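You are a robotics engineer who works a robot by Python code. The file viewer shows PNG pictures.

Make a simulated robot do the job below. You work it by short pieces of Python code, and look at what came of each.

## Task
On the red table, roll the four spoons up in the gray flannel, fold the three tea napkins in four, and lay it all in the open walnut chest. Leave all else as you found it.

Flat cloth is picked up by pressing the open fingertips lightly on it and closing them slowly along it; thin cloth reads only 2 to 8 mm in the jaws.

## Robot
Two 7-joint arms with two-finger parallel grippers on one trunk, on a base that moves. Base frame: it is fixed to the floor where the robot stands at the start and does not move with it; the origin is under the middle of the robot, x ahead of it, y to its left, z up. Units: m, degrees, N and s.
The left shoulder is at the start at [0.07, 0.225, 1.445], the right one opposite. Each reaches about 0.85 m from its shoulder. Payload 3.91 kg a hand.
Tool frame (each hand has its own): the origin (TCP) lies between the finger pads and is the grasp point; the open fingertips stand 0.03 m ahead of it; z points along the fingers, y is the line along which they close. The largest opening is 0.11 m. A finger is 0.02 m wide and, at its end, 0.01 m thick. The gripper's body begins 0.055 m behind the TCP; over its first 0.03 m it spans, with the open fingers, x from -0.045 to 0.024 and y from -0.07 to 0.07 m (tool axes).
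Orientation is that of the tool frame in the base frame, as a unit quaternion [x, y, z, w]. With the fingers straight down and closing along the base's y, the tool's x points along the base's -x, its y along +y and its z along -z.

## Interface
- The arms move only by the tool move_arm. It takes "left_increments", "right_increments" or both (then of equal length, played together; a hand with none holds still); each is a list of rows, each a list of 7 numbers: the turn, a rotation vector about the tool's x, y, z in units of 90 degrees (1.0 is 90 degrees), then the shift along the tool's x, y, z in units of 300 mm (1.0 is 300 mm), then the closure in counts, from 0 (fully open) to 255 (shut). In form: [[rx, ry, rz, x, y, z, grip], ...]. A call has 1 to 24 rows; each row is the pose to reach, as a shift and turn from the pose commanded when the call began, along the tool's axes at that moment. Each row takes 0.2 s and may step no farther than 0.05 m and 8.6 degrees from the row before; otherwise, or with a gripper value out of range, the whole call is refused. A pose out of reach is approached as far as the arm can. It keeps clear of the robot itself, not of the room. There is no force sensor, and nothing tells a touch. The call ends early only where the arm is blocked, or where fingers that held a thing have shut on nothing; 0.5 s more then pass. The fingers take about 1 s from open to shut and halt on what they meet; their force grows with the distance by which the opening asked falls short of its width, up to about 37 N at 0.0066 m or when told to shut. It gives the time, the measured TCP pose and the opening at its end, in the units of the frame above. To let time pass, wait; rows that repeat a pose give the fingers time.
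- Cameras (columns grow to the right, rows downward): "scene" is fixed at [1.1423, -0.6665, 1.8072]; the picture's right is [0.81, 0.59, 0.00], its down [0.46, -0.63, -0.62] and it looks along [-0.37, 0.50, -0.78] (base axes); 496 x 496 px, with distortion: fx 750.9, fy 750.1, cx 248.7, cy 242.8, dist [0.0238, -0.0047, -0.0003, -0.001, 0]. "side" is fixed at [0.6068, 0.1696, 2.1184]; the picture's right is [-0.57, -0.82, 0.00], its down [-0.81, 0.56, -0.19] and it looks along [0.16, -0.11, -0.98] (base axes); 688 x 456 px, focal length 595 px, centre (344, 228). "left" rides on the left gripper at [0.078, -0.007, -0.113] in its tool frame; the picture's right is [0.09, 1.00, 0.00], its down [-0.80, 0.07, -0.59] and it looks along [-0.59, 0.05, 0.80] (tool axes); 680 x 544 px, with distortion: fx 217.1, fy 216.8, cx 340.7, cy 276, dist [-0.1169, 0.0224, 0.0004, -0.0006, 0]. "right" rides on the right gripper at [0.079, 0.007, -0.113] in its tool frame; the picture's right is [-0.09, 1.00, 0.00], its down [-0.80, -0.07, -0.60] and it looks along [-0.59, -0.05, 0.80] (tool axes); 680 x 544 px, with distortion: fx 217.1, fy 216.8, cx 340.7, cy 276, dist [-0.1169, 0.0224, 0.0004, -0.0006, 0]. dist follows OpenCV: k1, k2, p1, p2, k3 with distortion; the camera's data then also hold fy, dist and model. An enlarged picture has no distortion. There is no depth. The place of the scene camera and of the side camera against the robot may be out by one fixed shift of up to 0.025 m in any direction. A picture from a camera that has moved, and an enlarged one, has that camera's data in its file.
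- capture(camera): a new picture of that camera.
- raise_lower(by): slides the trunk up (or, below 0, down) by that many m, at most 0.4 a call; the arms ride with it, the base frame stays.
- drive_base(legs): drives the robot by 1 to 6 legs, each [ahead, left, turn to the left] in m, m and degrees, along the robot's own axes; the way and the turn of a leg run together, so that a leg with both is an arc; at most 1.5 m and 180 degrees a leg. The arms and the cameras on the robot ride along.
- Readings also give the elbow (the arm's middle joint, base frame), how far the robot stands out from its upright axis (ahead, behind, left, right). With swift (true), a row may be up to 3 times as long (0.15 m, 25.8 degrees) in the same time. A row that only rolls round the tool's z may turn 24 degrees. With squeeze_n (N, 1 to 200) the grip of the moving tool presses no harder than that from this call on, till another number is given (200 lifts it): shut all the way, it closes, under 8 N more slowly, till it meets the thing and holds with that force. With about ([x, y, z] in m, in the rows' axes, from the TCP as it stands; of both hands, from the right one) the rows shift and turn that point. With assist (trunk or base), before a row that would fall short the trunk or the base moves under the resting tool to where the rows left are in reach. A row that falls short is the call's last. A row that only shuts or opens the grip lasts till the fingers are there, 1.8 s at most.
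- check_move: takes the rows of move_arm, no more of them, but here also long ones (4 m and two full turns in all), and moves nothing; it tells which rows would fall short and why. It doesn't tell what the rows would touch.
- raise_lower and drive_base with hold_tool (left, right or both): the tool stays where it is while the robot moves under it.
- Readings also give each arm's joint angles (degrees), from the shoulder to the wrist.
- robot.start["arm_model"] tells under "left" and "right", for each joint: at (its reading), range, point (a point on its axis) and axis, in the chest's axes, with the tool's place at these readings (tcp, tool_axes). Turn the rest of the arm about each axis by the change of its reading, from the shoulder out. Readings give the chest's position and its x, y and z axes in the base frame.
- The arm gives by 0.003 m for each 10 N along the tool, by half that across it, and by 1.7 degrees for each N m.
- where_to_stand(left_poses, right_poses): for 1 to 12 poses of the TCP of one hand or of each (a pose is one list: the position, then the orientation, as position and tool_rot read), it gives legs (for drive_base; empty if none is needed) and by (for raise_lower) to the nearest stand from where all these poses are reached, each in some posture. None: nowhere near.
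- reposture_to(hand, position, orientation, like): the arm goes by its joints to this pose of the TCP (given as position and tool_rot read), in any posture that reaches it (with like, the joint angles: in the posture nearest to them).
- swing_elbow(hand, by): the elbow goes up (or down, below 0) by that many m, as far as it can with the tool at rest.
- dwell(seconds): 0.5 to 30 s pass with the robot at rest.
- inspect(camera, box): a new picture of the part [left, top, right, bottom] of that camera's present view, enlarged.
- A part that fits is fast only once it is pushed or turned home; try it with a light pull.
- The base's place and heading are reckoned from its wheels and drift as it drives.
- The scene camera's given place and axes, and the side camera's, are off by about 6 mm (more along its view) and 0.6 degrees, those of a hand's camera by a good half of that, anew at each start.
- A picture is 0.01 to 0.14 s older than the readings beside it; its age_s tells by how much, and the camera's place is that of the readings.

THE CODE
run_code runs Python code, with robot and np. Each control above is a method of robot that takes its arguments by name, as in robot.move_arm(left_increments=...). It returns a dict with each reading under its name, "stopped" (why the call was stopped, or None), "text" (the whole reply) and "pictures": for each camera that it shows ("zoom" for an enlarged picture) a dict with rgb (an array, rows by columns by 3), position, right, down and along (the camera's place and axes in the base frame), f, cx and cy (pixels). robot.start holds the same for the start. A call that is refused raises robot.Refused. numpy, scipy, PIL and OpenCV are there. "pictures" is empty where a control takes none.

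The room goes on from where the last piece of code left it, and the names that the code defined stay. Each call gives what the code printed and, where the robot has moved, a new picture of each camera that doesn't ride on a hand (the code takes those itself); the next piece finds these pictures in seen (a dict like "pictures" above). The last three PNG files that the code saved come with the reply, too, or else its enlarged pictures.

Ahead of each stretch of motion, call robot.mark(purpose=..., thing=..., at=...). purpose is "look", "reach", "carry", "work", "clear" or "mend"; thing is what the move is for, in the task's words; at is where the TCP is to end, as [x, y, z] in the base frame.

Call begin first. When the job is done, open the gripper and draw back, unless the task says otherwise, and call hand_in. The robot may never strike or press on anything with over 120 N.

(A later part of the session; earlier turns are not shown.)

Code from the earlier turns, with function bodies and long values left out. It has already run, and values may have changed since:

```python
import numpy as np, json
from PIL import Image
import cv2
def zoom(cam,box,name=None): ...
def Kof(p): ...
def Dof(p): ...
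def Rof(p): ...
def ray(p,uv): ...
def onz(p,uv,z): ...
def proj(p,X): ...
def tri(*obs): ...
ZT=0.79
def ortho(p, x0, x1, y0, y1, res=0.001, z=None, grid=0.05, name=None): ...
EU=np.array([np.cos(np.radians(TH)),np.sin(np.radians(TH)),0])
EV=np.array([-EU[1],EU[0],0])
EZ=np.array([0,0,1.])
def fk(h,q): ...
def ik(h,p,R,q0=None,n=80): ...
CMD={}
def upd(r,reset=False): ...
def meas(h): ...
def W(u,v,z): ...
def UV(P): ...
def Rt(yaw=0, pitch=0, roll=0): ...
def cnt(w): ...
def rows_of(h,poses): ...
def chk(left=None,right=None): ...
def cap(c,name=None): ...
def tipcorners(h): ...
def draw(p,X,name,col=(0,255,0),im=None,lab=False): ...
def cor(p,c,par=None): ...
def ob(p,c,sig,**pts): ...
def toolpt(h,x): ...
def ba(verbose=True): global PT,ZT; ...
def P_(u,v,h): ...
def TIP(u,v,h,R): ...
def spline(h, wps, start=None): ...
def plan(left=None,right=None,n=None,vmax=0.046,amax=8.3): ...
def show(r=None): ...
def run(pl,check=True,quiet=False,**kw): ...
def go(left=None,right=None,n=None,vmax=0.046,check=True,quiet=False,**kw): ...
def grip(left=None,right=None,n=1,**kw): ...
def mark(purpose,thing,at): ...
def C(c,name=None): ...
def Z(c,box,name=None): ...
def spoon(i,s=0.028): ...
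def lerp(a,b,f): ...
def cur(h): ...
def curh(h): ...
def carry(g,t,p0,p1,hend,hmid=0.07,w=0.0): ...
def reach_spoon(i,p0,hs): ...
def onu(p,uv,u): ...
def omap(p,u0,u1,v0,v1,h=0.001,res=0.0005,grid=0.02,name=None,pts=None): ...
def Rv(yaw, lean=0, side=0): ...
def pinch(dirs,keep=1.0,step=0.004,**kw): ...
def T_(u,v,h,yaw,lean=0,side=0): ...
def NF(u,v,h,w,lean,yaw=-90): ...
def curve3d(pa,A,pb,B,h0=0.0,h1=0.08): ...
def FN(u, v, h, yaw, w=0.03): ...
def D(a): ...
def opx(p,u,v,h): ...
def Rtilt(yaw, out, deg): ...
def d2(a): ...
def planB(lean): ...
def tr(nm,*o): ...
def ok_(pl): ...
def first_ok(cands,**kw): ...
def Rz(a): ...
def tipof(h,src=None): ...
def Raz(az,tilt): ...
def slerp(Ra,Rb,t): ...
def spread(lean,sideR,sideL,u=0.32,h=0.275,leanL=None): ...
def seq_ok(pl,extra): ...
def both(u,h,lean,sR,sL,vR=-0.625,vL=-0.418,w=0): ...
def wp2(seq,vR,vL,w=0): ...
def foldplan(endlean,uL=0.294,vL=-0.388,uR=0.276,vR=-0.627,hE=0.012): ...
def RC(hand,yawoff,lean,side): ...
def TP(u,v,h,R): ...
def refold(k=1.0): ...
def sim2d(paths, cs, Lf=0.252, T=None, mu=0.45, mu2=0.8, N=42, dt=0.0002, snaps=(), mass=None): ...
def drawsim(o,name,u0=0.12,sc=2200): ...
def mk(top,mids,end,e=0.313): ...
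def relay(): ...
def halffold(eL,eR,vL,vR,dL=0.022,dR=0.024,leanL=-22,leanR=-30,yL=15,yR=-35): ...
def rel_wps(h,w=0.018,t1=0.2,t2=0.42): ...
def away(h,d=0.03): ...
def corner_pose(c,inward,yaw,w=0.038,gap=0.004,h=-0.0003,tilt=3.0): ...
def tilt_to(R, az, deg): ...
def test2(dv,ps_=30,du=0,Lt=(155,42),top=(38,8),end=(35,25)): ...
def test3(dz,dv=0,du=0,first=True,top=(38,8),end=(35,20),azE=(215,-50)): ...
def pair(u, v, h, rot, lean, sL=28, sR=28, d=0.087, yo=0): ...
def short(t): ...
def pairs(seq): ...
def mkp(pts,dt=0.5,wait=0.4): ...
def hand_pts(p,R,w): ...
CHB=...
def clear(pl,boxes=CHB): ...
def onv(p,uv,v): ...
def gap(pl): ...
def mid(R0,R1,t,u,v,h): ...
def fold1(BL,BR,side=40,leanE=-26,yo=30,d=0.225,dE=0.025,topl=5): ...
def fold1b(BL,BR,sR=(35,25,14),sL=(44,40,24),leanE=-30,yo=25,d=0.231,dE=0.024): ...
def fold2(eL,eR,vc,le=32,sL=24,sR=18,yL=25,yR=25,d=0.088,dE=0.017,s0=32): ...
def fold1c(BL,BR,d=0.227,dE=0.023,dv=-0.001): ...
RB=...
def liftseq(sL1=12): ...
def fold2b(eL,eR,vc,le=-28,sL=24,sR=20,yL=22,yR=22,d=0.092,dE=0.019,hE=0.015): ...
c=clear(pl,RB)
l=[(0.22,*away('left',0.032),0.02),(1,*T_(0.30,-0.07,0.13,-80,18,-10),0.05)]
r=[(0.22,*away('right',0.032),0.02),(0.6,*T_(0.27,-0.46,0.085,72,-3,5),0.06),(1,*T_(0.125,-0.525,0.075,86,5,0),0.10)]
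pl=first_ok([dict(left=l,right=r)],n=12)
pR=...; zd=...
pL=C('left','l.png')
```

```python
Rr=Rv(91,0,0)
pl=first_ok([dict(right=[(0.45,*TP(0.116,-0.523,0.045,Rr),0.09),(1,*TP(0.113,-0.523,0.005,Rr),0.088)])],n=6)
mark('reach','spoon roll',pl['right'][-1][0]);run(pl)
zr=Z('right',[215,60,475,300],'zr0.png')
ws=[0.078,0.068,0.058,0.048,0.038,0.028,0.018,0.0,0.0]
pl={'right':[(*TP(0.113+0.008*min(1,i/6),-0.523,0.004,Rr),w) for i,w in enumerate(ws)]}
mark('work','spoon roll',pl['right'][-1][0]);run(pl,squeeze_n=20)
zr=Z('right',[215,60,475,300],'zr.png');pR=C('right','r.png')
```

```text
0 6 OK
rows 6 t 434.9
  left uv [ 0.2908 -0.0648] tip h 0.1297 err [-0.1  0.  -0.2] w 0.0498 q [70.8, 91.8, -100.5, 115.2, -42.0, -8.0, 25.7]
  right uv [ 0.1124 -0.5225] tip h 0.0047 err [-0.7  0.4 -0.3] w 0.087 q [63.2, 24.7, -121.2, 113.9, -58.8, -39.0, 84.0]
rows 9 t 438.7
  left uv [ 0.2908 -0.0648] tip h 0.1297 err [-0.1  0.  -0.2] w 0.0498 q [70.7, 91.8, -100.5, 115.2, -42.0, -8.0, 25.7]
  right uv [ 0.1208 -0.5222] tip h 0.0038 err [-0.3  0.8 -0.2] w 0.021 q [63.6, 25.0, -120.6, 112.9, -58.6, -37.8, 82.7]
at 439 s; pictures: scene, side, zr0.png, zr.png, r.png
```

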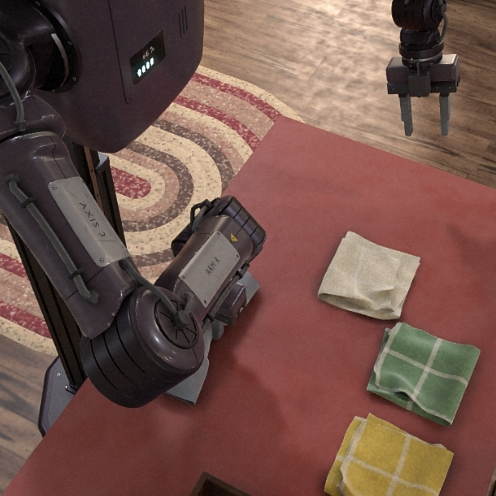

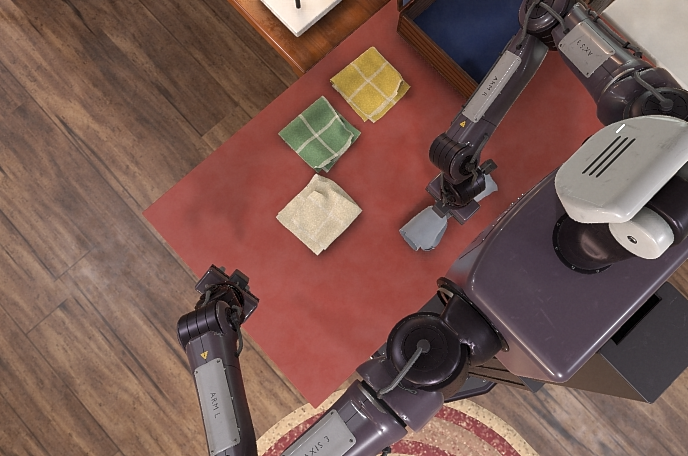

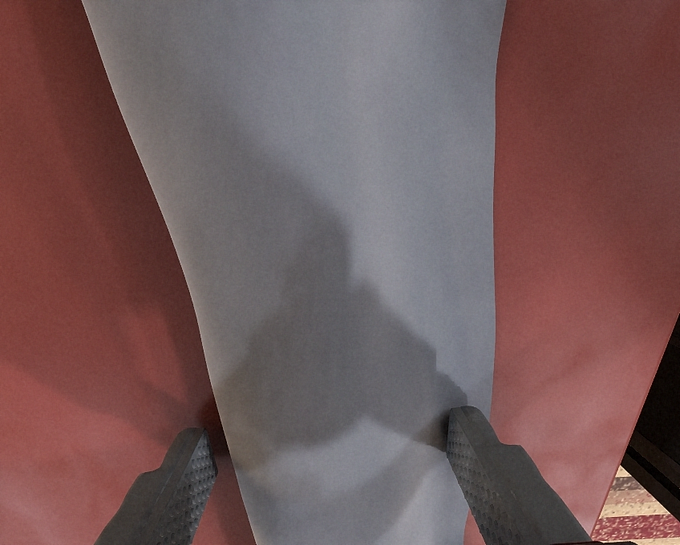

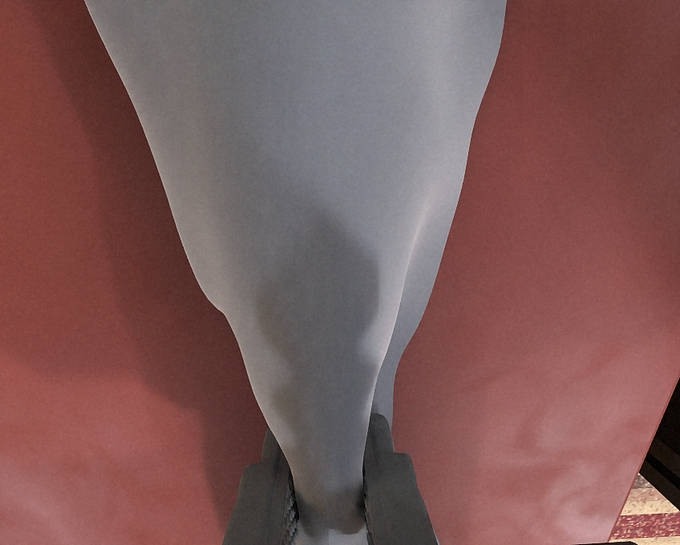

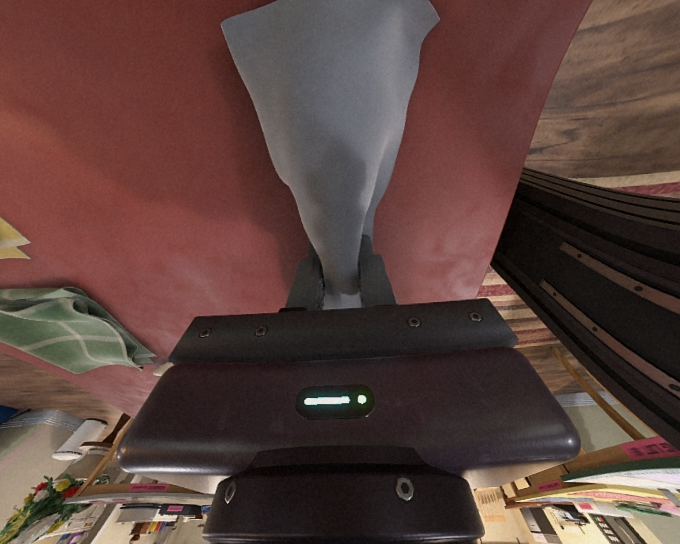

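```python
pl=first_ok([dict(right=[(0.4,*TP(0.122,-0.524,0.018,Rr),0),(1,*TP(0.14,-0.545,0.065,Rr),0)])],n=6)
mark('carry','spoon roll',TIP(0.305,-0.942,0.018,Rr));run(pl)
pR=C('right','r.png');zd=Z('side',[385,130,520,270],'zd.png');zs=Z('scene',[110,230,290,430],'zs.png')
```

```text
0 6 OK
rows 6 t 440.5
  left uv [ 0.2908 -0.0645] tip h 0.1304 err [-0.1  0.3  0.5] w 0.0498 q [70.8, 91.9, -100.5, 115.2, -42.1, -7.9, 25.6]
  right uv [ 0.1394 -0.5443] tip h 0.0653 err [-0.7  0.6  0.3] w 0.0208 q [72.0, 31.5, -117.2, 123.4, -66.4, -32.7, 87.7]
at 441 s; pictures: scene, side, r.png, zd.png, zs.png
```

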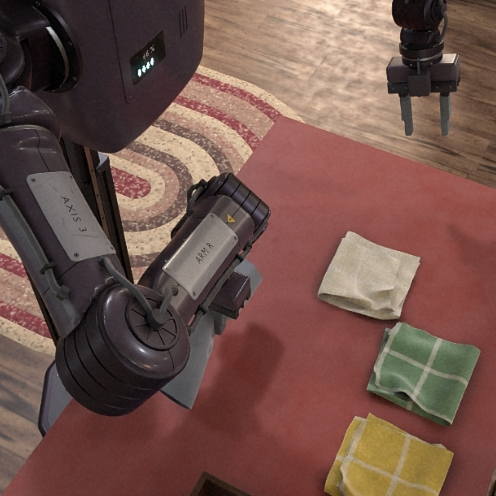

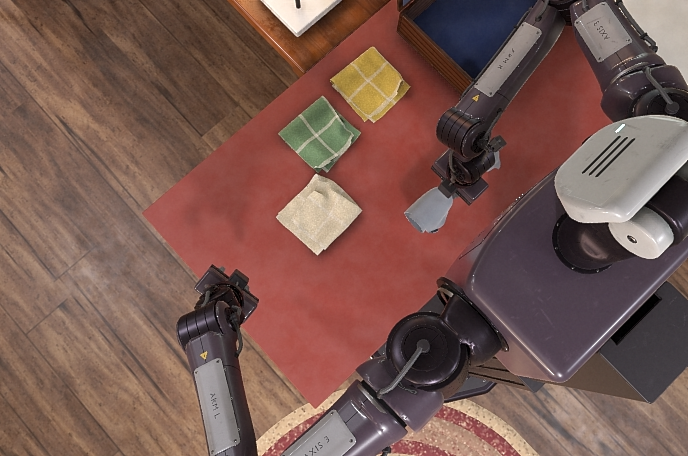

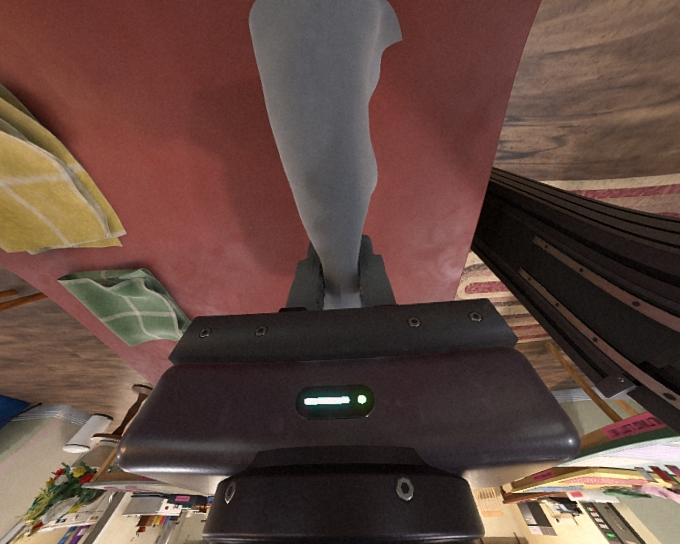

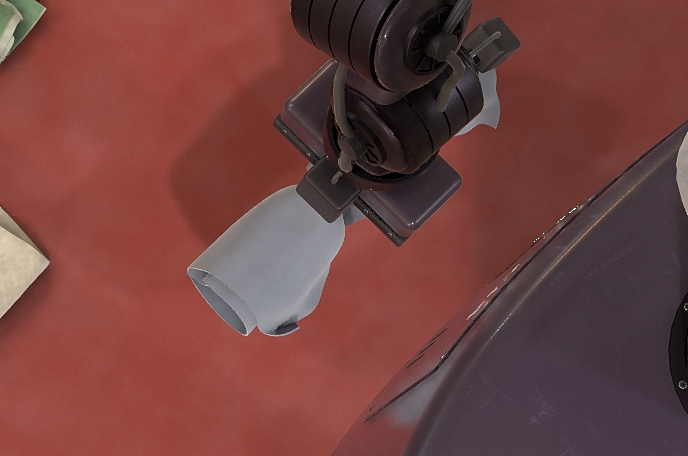

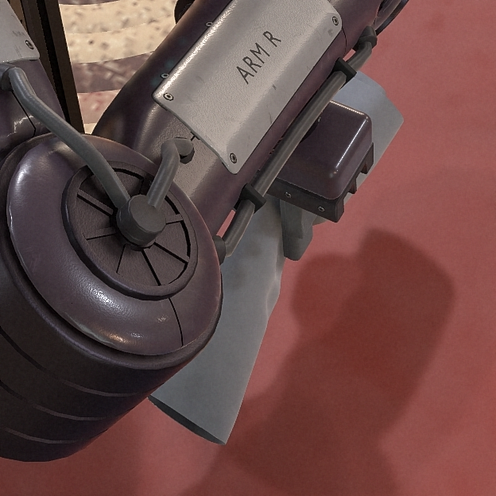

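```python
tr('left end',(zd,(187,268)),(zs,(403,120)));tr('tail right',(pR,(402,41)),(zd,(497,127)));tr('right end far',(zs,(224,444)),(pR,(252,10)))
Rc=Rv(90,0,0);Rc2=Rv(90,10,0)
cand=[dict(right=[(0.25,*TP(0.175,-0.60,0.122,R_),0),(0.6,*TP(0.27,-0.79,0.142,R_),0),(0.85,*TP(0.335,-0.92,0.135,R_),0),(1,*TP(0.345,-0.94,0.115,R_),0)]) for R_ in(Rc,Rc2)]
pl=first_ok(cand,n=16);print(clear(pl));print(seq_ok(pl,dict(right=[(*TP(0.34,-0.942,0.05,Rc),0),(*TP(0.305,-0.942,0.018,Rc),0)])))
```

```text
left end [ 0.1716 -0.4344  0.0712] [0.0004, 0.0004]
tail right [ 0.1002 -0.6605  0.0597] [0.0002, 0.0002]
right end far [ 0.1768 -0.6751  0.0589] [0.0036, 0.0036]
0 16 OK
{}
every row is in reach
at 441 s; pictures: scene, side
```

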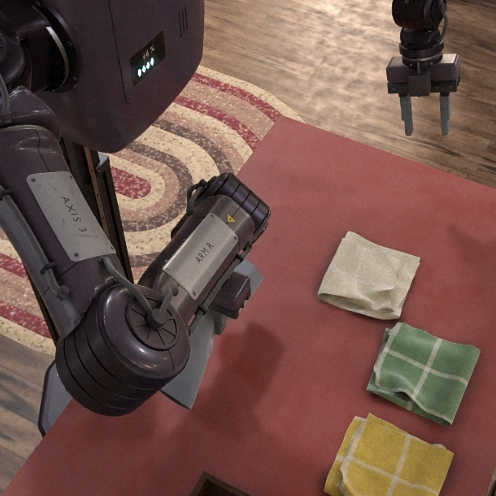

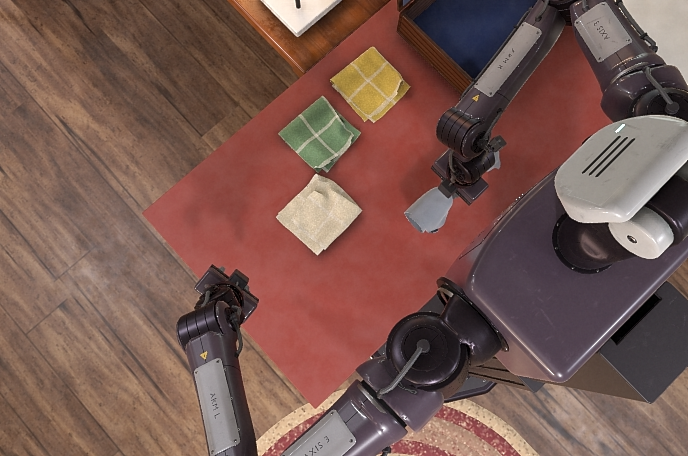

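```python
run(pl)
pR=C('right','r.png');pd=C('side');zd=Z('side',[390,0,600,115],'zd.png');pR1=pR
```

```text
rows 16 t 444.8
  left uv [ 0.2909 -0.0658] tip h 0.1309 err [ 0.2 -1.   1. ] w 0.0498 q [70.7, 92.0, -100.5, 115.2, -42.0, -7.8, 25.6]
  right uv [ 0.3445 -0.9398] tip h 0.1142 err [-0.5  0.1 -0.8] w 0.0208 q [88.7, 70.6, -115.7, 78.5, -63.2, 4.8, 9.0]
at 445 s; pictures: scene, side, r.png, zd.png
```

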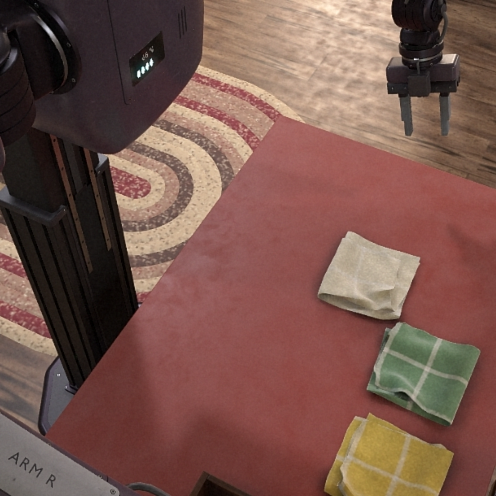

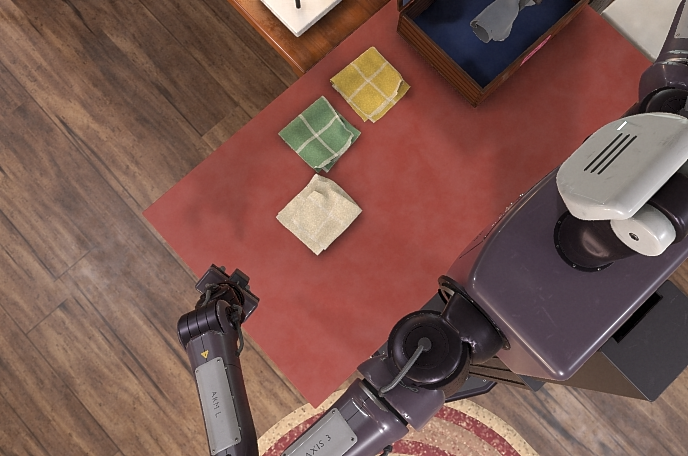

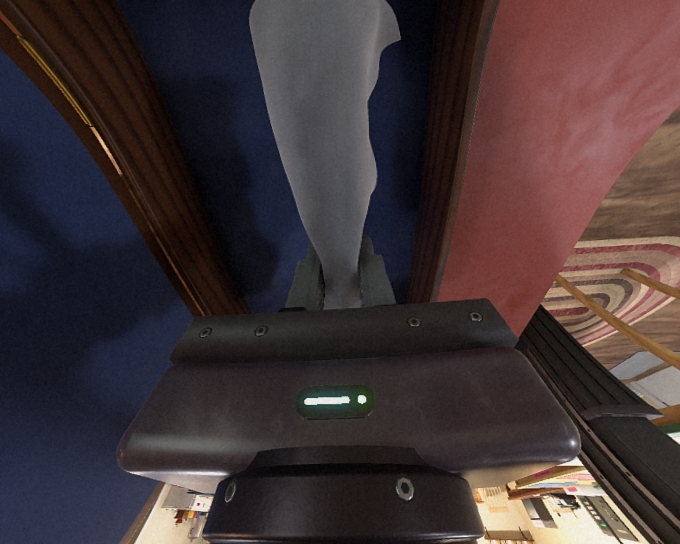

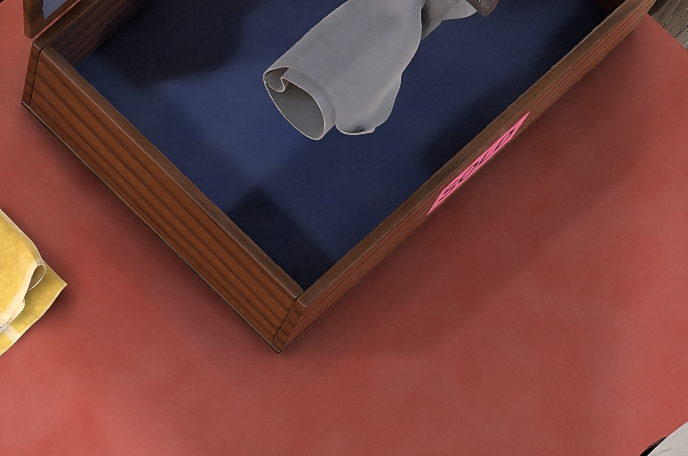

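```python
im=np.clip(pR['rgb'].astype(float)*2.2,0,255).astype('u1');Image.fromarray(cv2.resize(im[:330,40:560],None,fx=1.6,fy=1.6)).save('b.png')
def onu(p,uv,u):
    o,d=ray(p,uv);a=UV(o);dd=np.array([d@EU,d@EV,d[2]]);X=a+dd*(u-a[0])/dd[0];X[2]-=ZT;return X
for uv in[(499,0),(470,160),(441,295)]: print('near outer rim',UV(onz(pR,uv,ZT+0.083)))
for uv in[(434,10),(424,150),(411,290)]: print('near floor',onu(pR,uv,0.258))
for uv in[(138,10),(185,160),(243,300)]: print('far floor',onu(pR,uv,0.505))
for uv in[(75,68),(128,18)]: print('side far floor',onu(zd,uv,0.505))
print('rim corners',UV(onz(zd,(303,293),ZT+0.083)),UV(onz(zd,(48,45),ZT+0.083)),UV(onz(zd,(300,308),ZT+0.083)))
```

```text
near outer rim [ 0.245  -1.0736  0.8829]
near outer rim [ 0.2423 -0.9908  0.8829]
near outer rim [ 0.2412 -0.8546  0.8829]
near floor [ 0.258  -1.0946  0.0155]
near floor [ 0.258  -0.9916  0.0207]
near floor [ 0.258  -0.8202  0.0323]
far floor [ 0.505 -1.122 -0.008]
far floor [ 0.505  -1.0069  0.0166]
far floor [ 0.505  -0.8104  0.0211]
side far floor [ 0.505  -0.7926  0.0118]
side far floor [ 0.505  -0.8459  0.0191]
rim corners [ 0.2548 -0.7554  0.8829] [ 0.5065 -0.7559  0.8829] [ 0.2485 -0.7461  0.8829]
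at 445 s; pictures: b.png
```

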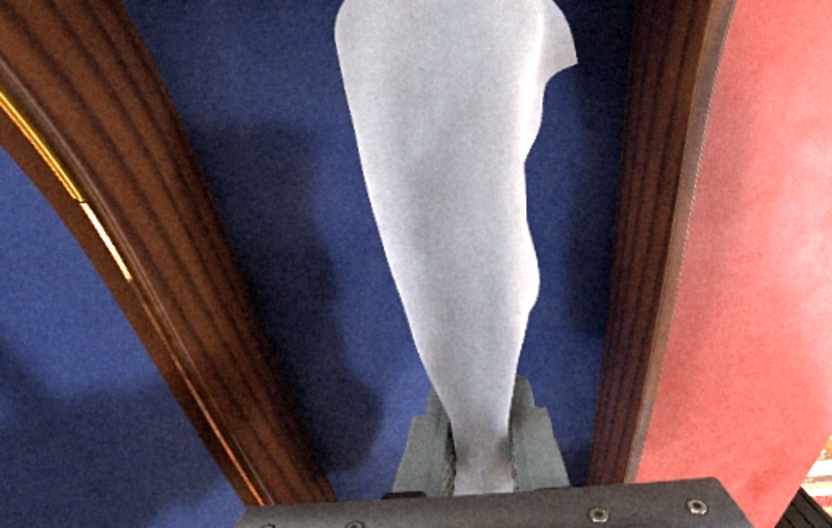

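```python
cv=lambda X,Y:(40+X/1.6,Y/1.6)
for nm,pts,hs in[('near rim in',[(712,10),(678,200),(650,350),(627,470)],[0.083]),('near rim out',[(733,10),(692,200),(662,350),(638,470)],[0.083]),('near floor',[(637,20),(620,200),(605,340),(588,480)],[0.01,0.015,0.02]),('far floor',[(122,50),(190,160),(260,330),(338,500)],[0.01,0.015,0.02]),('far rim in',[(10,65),(105,205),(190,345),(275,500)],[0.083])]:
    for h in hs: print(nm,h,[tuple(UV(onz(pR,cv(*q),ZT+h))[:2].round(3).tolist()) for q in pts])
```

```text
near rim in 0.083 [(0.252, -1.072), (0.252, -1.015), (0.253, -0.944), (0.252, -0.857)]
near rim out 0.083 [(0.244, -1.072), (0.245, -1.014), (0.246, -0.943), (0.244, -0.857)]
near floor 0.01 [(0.253, -1.095), (0.253, -1.013), (0.254, -0.922), (0.253, -0.78)]
near floor 0.015 [(0.254, -1.093), (0.255, -1.014), (0.256, -0.924), (0.255, -0.785)]
near floor 0.02 [(0.256, -1.092), (0.256, -1.014), (0.257, -0.926), (0.257, -0.79)]
far floor 0.01 [(0.52, -1.107), (0.512, -1.063), (0.511, -0.954), (0.509, -0.772)]
far floor 0.015 [(0.516, -1.105), (0.508, -1.062), (0.508, -0.955), (0.505, -0.777)]
far floor 0.02 [(0.512, -1.103), (0.505, -1.061), (0.504, -0.956), (0.502, -0.782)]
far rim in 0.083 [(0.508, -1.078), (0.511, -1.04), (0.506, -0.97), (0.509, -0.847)]
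at 445 s; pictures: none, as the robot has not moved
```

```python
CHB.update({'left wall':[(0.244,0.517),(-0.758,-0.748),(0,0.083)],'near wall':[(0.244,0.253),(-1.137,-0.748),(0,0.083)],'far wall':[(0.508,0.517),(-1.137,-0.748),(0,0.083)],'right wall':[(0.244,0.517),(-1.137,-1.125),(0,0.083)]})
pl=first_ok([dict(right=[(0.4,*TP(0.35,-0.94,0.055,Rc),0),(0.72,*TP(0.328,-0.94,0.029,Rc),0),(1,*TP(0.30,-0.94,0.0185,Rc),0)])],n=10)
print(clear({'right':[(p,R,0.021) for p,R,w in pl['right']]}))
mark('carry','spoon roll',pl['right'][-1][0]);run(pl)
pR=C('right','r.png');zd=Z('side',[430,0,600,110],'zd.png')
```

```text
0 10 OK
{('right', 'near wall'): (0.0195, 9)}
rows 10 t 447.3
  left uv [ 0.2908 -0.0659] tip h 0.1308 err [ 0.1 -1.1  0.9] w 0.0498 q [70.7, 91.8, -100.6, 115.1, -41.9, -7.8, 25.6]
  right uv [ 0.2993 -0.9391] tip h 0.0189 err [-0.8  0.8  0.4] w 0.021 q [75.7, 69.0, -119.5, 76.9, -46.7, 3.9, 10.6]
at 447 s; pictures: scene, side, r.png, zd.png
```

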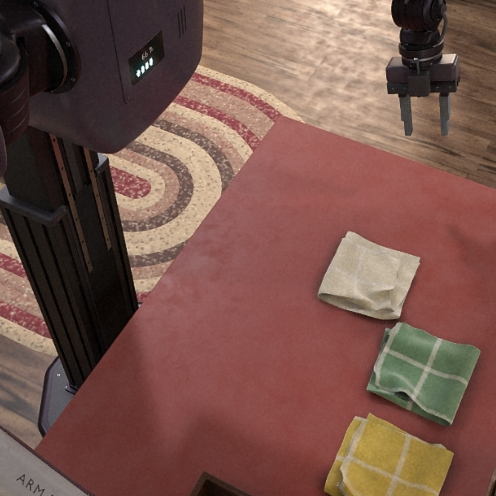

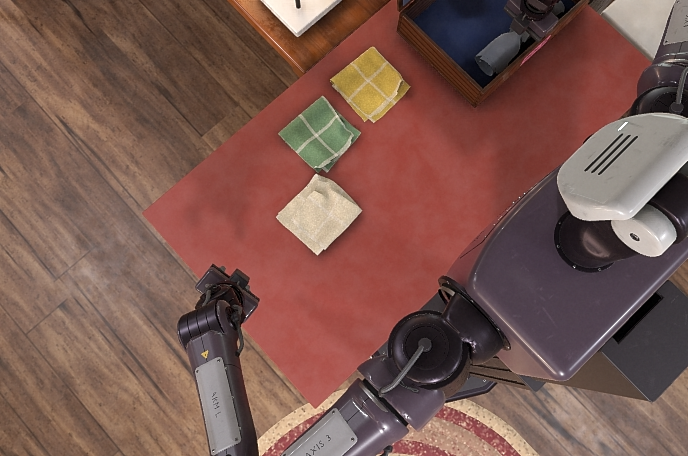

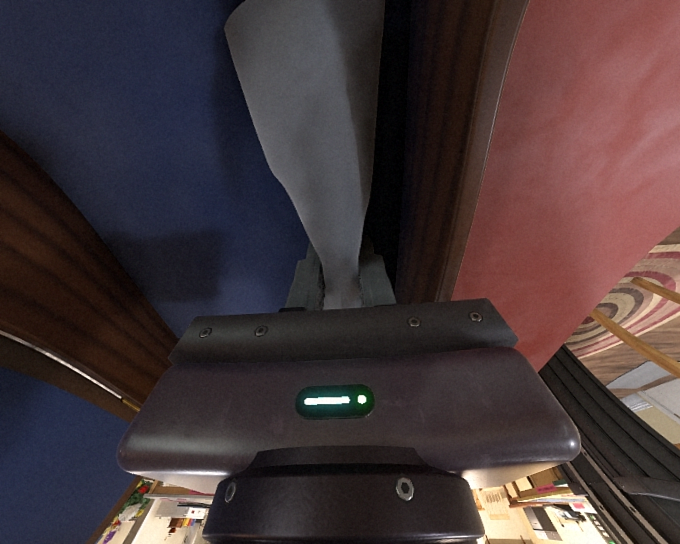

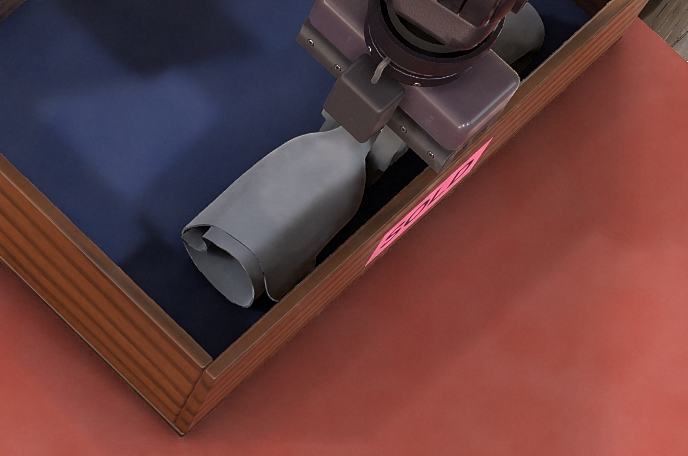

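```python
mark('clear','spoon roll',TIP(0.315,-0.93,0.12,Rc))
pl={'right':[(*TP(u,-0.94,h,Rc),w) for u,h,w in[(0.30,0.018,0.028),(0.302,0.018,0.042),(0.306,0.019,0.056),(0.31,0.02,0.066),(0.31,0.024,0.066)]]}
print(clear(pl));run(pl,squeeze_n=200,quiet=True)
pl=plan(right=[(0.6,*TP(0.311,-0.94,0.08,Rc),0.066),(1,*TP(0.32,-0.91,0.125,Rv(90,5,0)),0.06)],n=6);print(clear(pl));run(pl)
pR=C('right','r.png');zd=Z('side',[430,0,600,110],'zd.png')
```

```text
{('right', 'near wall'): (0.007, 3)}
{('right', 'near wall'): (0.0071, 0)}
rows 6 t 450.7
  left uv [ 0.291  -0.0657] tip h 0.1308 err [ 0.3 -0.9  0.9] w 0.0498 q [70.7, 91.8, -100.6, 115.0, -41.9, -7.8, 25.6]
  right uv [ 0.3173 -0.9095] tip h 0.1255 err [-0.1  0.5  0.5] w 0.0597 q [87.6, 80.3, -111.7, 94.2, -60.8, -3.3, 13.2]
at 451 s; pictures: scene, side, r.png, zd.png
```

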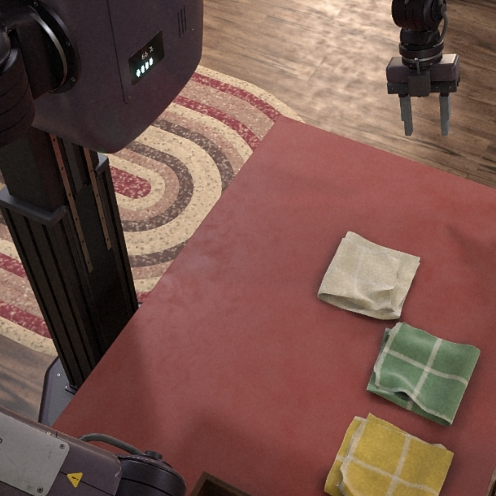

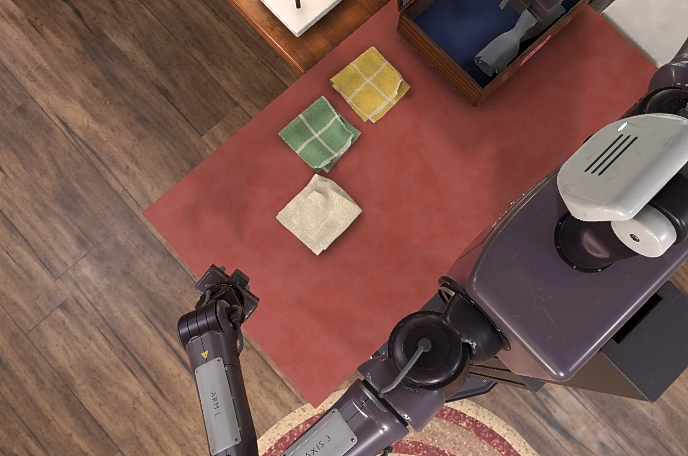

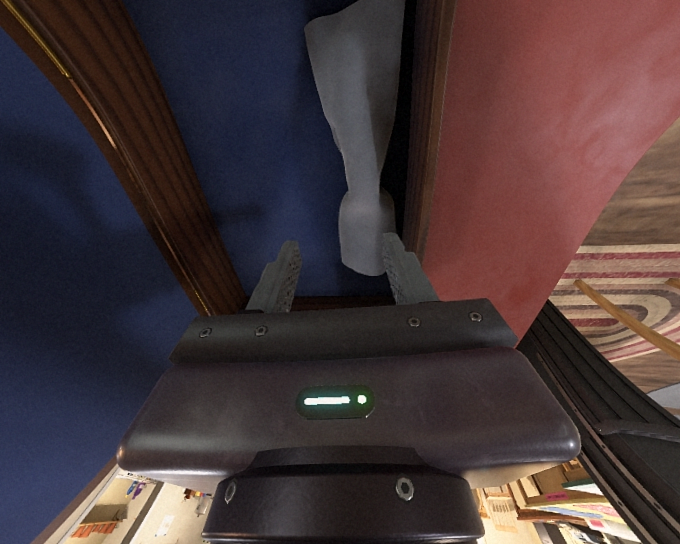

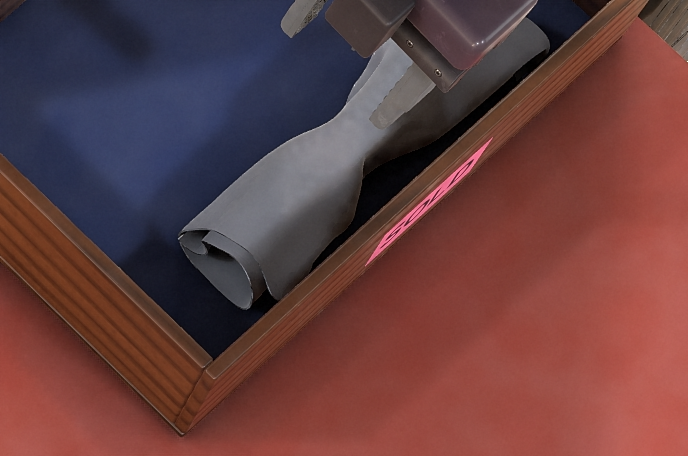

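```python
cp=corner_pose((0.240,-0.313),3,93,w=0.038,gap=0.005,h=0.0003,tilt=4.0)
r=[(0.3,*T_(0.295,-0.73,0.135,90,6,0),0.05),(0.68,*T_(0.262,-0.44,0.085,92,0,0),0.04),(0.9,*cp(0.042)),(1,*cp(0.032))]
pl=first_ok([dict(right=r)],n=14);print(clear(pl))
if pl:
    mark('reach','beige tea napkin',pl['right'][-1][0]);run(pl)
    pR=C('right','r.png');ps=C('scene');a=omap(pR,0.20,0.40,-0.41,-0.21,h=0.008,res=0.0004,name='m.png',pts=[(0.240,-0.313)]);zr=Z('right',[230,110,420,262],'zr.png')
```

```text
0 19 OK
{('right', 'near wall'): (0.048, 0), ('right', 'left wall'): (0.0481, 4)}
rows 19 t 455.4
  left uv [ 0.2908 -0.0644] tip h 0.1303 err [-0.1  0.4  0.4] w 0.0498 q [70.8, 91.9, -100.5, 115.5, -42.2, -8.1, 25.8]
  right uv [ 0.2522 -0.3125] tip h 0.0326 err [ 0.3 -0.1  0.6] w 0.0398 q [68.3, -12.5, -110.6, 70.2, -67.2, -18.9, 80.4]
at 455 s; pictures: scene, side, r.png, m.png, zr.png
```

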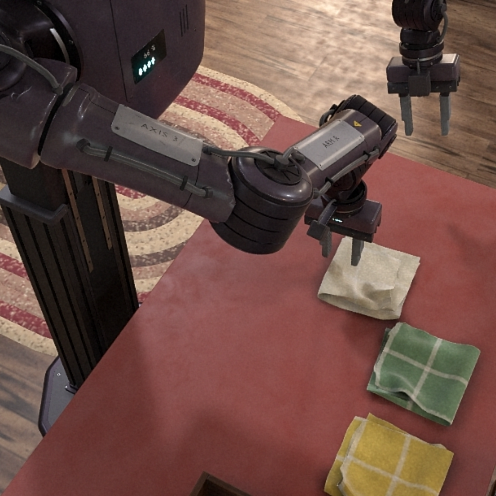

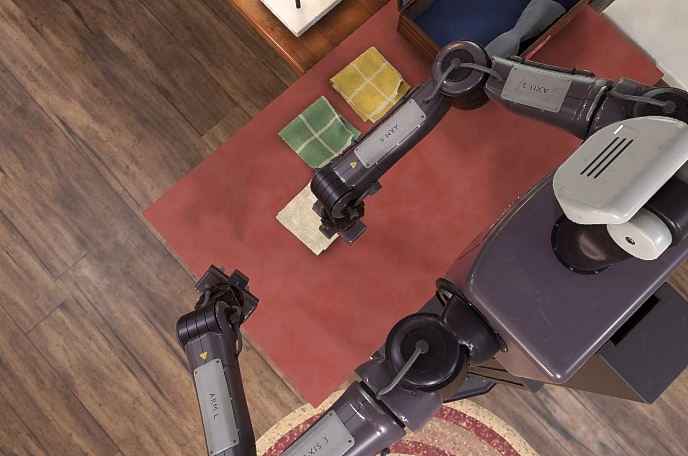

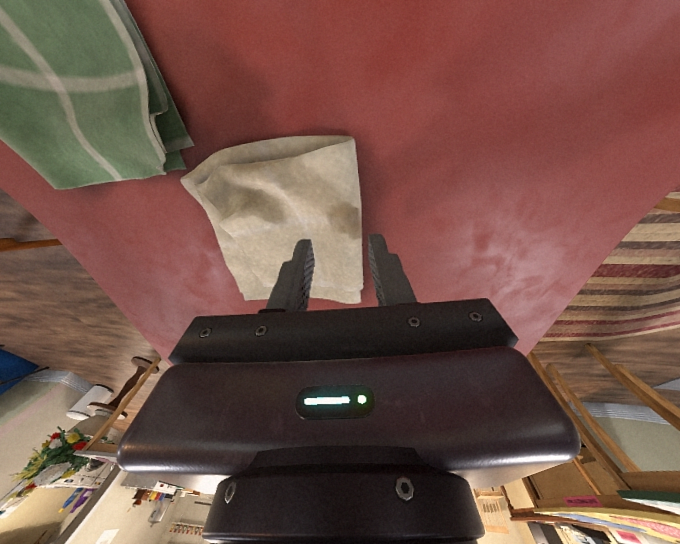

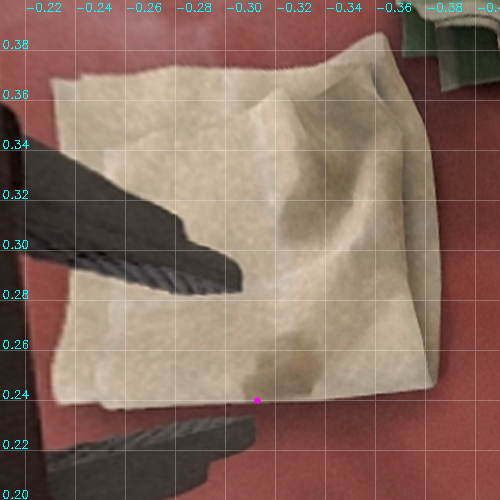

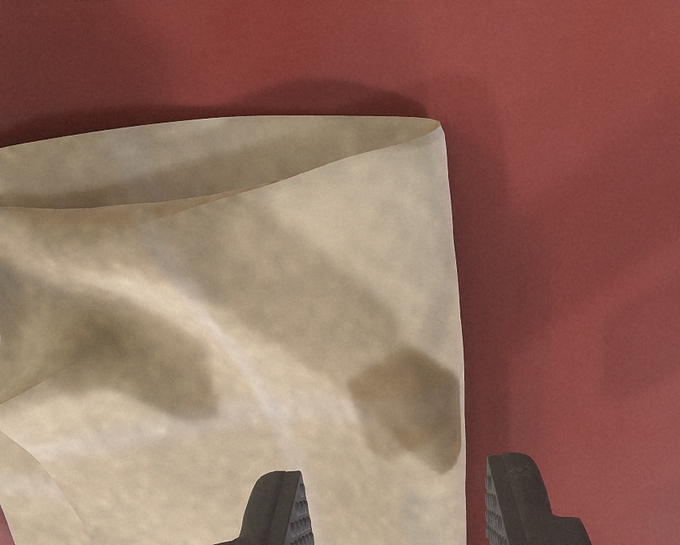

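```python
cp=corner_pose((0.2395,-0.314),2.5,92.5,w=0.038,gap=0.005,h=0.0005,tilt=4.0)
pl=plan(right=[(0.6,*cp(0.010)),(1,*cp())],n=4);run(pl)
mark('work','beige tea napkin',CMD['right'][0]);pinch({'right':D(2.5)},keep=0.9)
zr=Z('right',[230,110,420,300],'zr0.png')
```

```text
rows 4 t 456.6
  left uv [ 0.2906 -0.0647] tip h 0.1306 err [-0.3  0.   0.7] w 0.0498 q [70.7, 91.8, -100.5, 115.4, -42.0, -8.2, 25.8]
  right uv [ 0.2515 -0.3141] tip h 0.0018 err [ 0.2 -0.6  1.3] w 0.0398 q [65.5, -14.2, -114.4, 65.0, -63.0, -18.1, 78.1]
rows 10 t 459.5
  left uv [ 0.2907 -0.0646] tip h 0.1304 err [-0.2  0.2  0.5] w 0.0498 q [70.7, 91.8, -100.5, 115.3, -42.1, -8.1, 25.8]
  right uv [ 0.2658 -0.3121] tip h 0.0019 err [-1.   0.6  1.4] w 0.003 q [65.8, -15.0, -114.2, 61.7, -62.7, -16.6, 75.8]
at 460 s; pictures: scene, side, zr0.png
```

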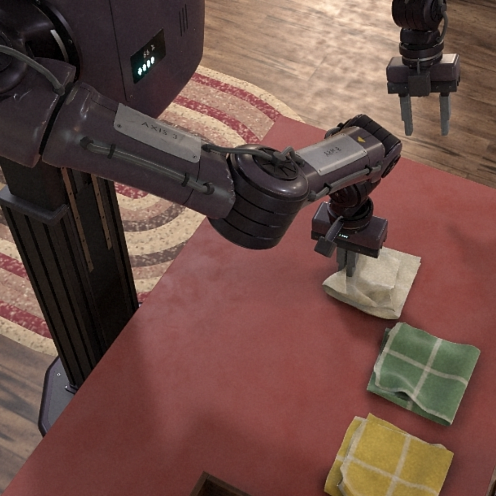

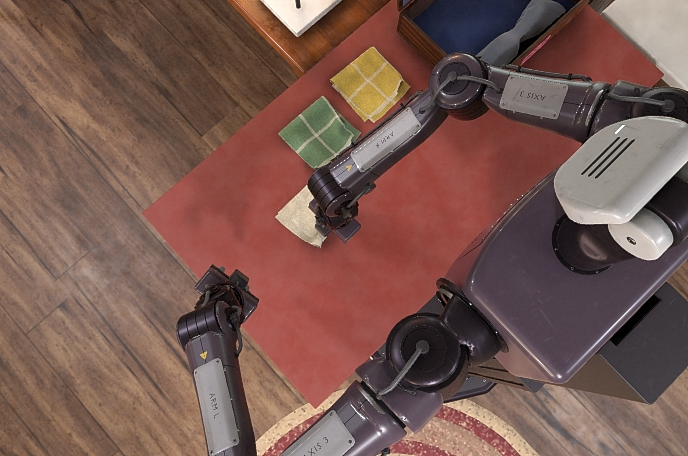

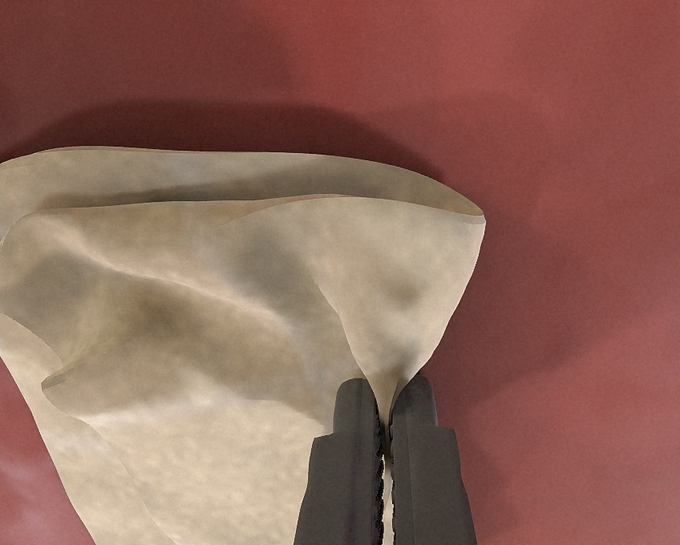

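```python
R0_=CMD['right'][1].copy();Rq=Rv(85,0,0)
r=[(0.35,*TP(0.278,-0.316,0.045,slerp(R0_,Rq,0.4)),0),(0.7,*TP(0.285,-0.335,0.11,Rq),0),(1,*TP(0.28,-0.38,0.165,Rv(80,0,0)),0)]
pl=first_ok([dict(right=r)],n=10)
mark('carry','beige tea napkin',TIP(0.43,-0.975,0.025,Rv(0)));run(pl)
pR=C('right','r.png');zs=Z('scene',[270,200,420,370],'zs.png');zd=Z('side',[290,130,410,230],'zd.png')
```

```text
0 10 OK
rows 10 t 462.1
  left uv [ 0.2909 -0.064 ] tip h 0.1301 err [-0.1  0.8  0.2] w 0.0498 q [70.8, 92.0, -100.6, 115.4, -42.0, -8.0, 25.7]
  right uv [ 0.2802 -0.3793] tip h 0.1651 err [0.1 0.7 0.1] w 0.003 q [93.2, 0.6, -109.6, 94.4, -70.1, 1.6, 103.2]
at 463 s; pictures: scene, side, r.png, zs.png, zd.png
```

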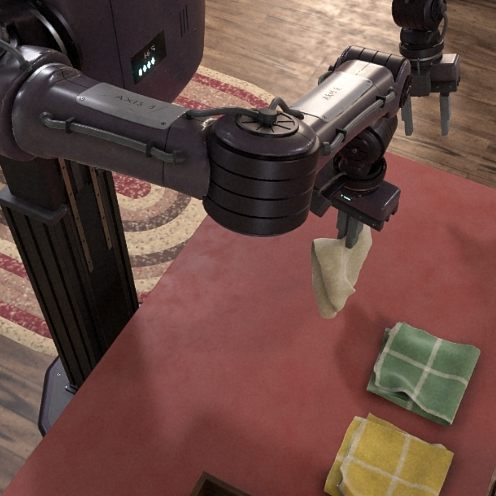

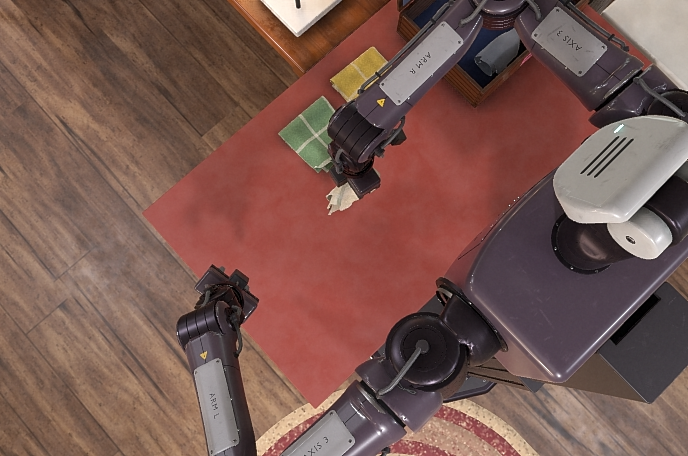

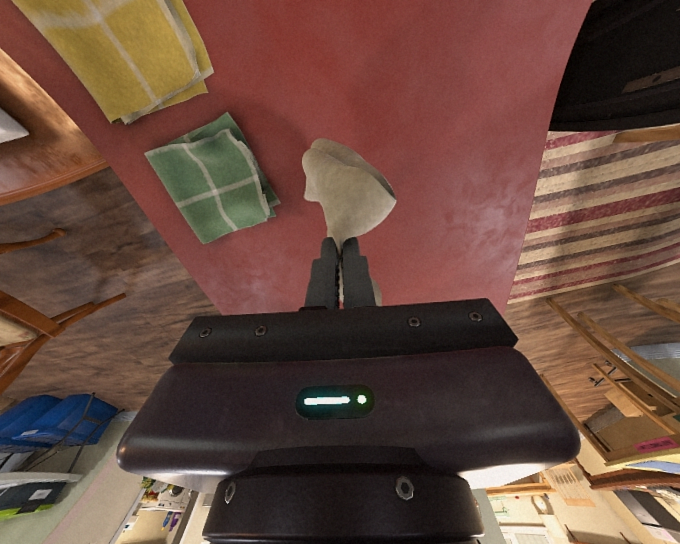

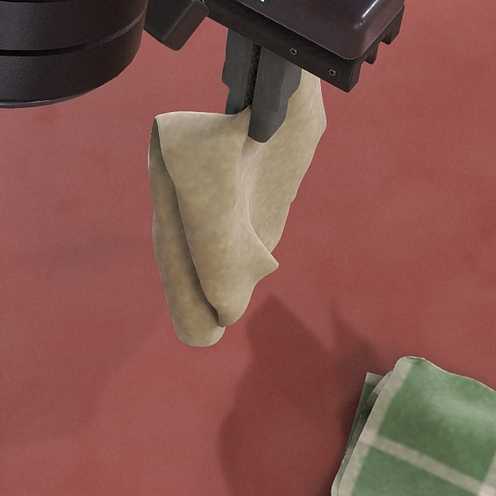

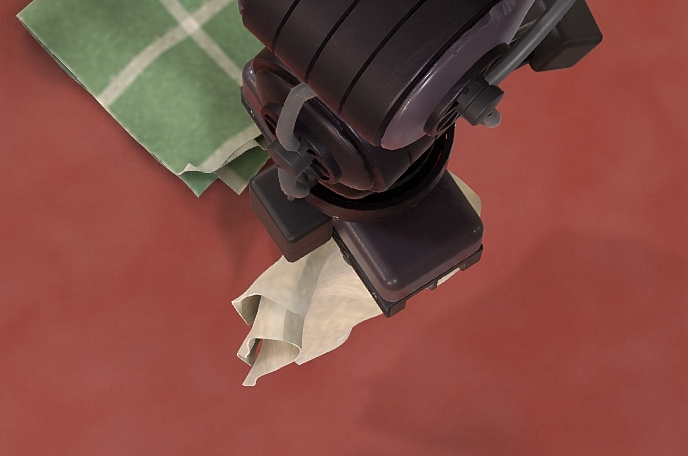

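```python
tr('right end',(zs,(155,117)),(pR,(396,200)))
tr('low right',(zs,(222,326)),(pR,(304,155)));tr('low right 2',(zs,(205,346)),(pR,(320,139)))
print('left pts')
for q in[(232,302),(243,385),(237,355),(300,348)]:
    print(q,[ (h,proj(zs,onz(zd,q,ZT+h)).round()[0].tolist(),UV(onz(zd,q,ZT+h))[:2].round(3).tolist()) for h in(0.05,0.11,0.15,0.18)])
zd2=Z('side',[318,175,368,222],'zd.png');zs2=Z('scene',[330,205,390,300],'zs.png');pL=C('left','l.png')
```

```text
right end [ 0.2381 -0.4095  0.1783] [0.0, 0.0]
low right [ 0.2998 -0.4411  0.0772] [0.0016, 0.0016]
low right 2 [ 0.2881 -0.4472  0.0574] [0.0045, 0.0045]
left pts
(232, 302) [(0.05, [328.0, 223.0], [0.318, -0.336]), (0.11, [328.0, 136.0], [0.306, -0.327]), (0.15, [328.0, 75.0], [0.298, -0.321]), (0.18, [328.0, 27.0], [0.292, -0.317])]
(243, 385) [(0.05, [288.0, 169.0], [0.284, -0.312]), (0.11, [288.0, 85.0], [0.274, -0.304]), (0.15, [288.0, 25.0], [0.267, -0.299]), (0.18, [288.0, -21.0], [0.262, -0.295])]
(237, 355) [(0.05, [304.0, 188.0], [0.297, -0.32]), (0.11, [304.0, 103.0], [0.286, -0.312]), (0.15, [304.0, 42.0], [0.279, -0.306]), (0.18, [304.0, -4.0], [0.273, -0.302])]
(300, 348) [(0.05, [256.0, 208.0], [0.279, -0.345]), (0.11, [257.0, 121.0], [0.269, -0.335]), (0.15, [258.0, 61.0], [0.262, -0.329]), (0.18, [258.0, 13.0], [0.257, -0.324])]
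at 463 s; pictures: zd.png, zs.png, l.png
```

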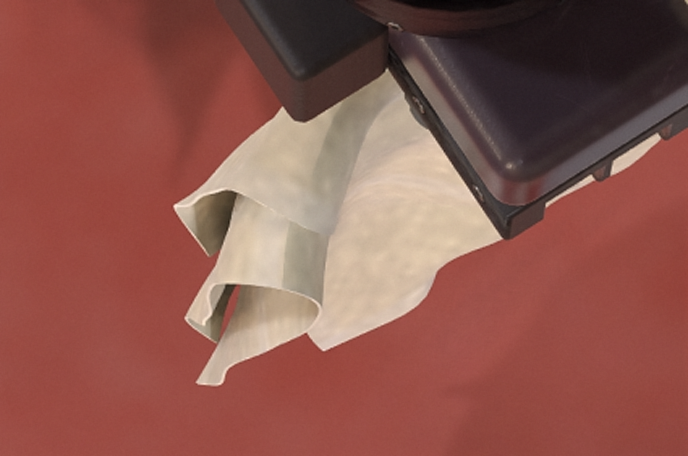

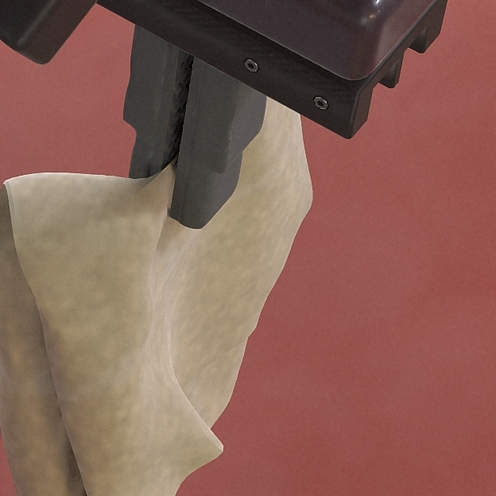

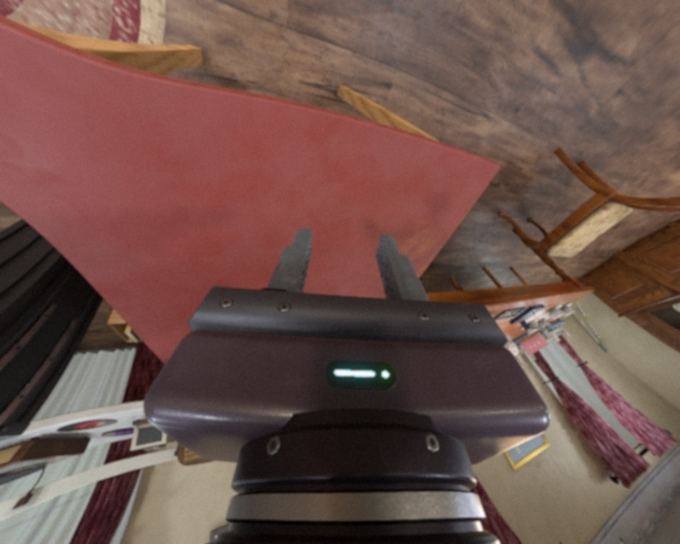

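```python
def RS(side,lean=0,yaw=0): return Rv(yaw,lean,side)   # side<0: fingertips point right, body to the left
UN=0.426
def carry(yawseq,lean):
    return dict(right=[(0.28,*TP(0.335,-0.60,0.222,Rv(yawseq[0],lean,-3)),0),(0.58,*TP(0.405,-0.86,0.228,Rv(yawseq[1],lean,-12)),0),(0.82,*TP(UN,-1.05,0.20,Rv(0,lean*0.6,-22)),0),(1,*TP(UN,-1.078,0.142,Rv(0,0,-25)),0)])
pl=first_ok([carry((50,12),5),carry((50,12),12)],n=20)
RO={'roll':[(0.255,0.347),(-1.08,-0.80),(0,0.065)]}
if pl:
    print(clear(pl),clear(pl,RO));print(seq_ok(pl,dict(right=[(*TP(UN,-1.03,0.105,RS(-28)),0),(*TP(UN,-0.99,0.06,RS(-32)),0),(*TP(UN,-0.965,0.024,RS(-35)),0)])))
    run(pl);pR=C('right','r.png')
```

```text
0 21 OK
{} {}
every row is in reach
rows 21 t 468.6
  left uv [ 0.2908 -0.0656] tip h 0.1309 err [ 0.1 -0.8  1. ] w 0.0498 q [70.2, 91.9, -100.2, 115.1, -41.7, -7.9, 25.5]
  right uv [ 0.4261 -1.0651] tip h 0.1421 err [0.  0.3 0.1] w 0.003 q [85.6, 51.1, -119.0, 44.3, -63.2, -4.5, 88.6]
at 469 s; pictures: scene, side, r.png
```

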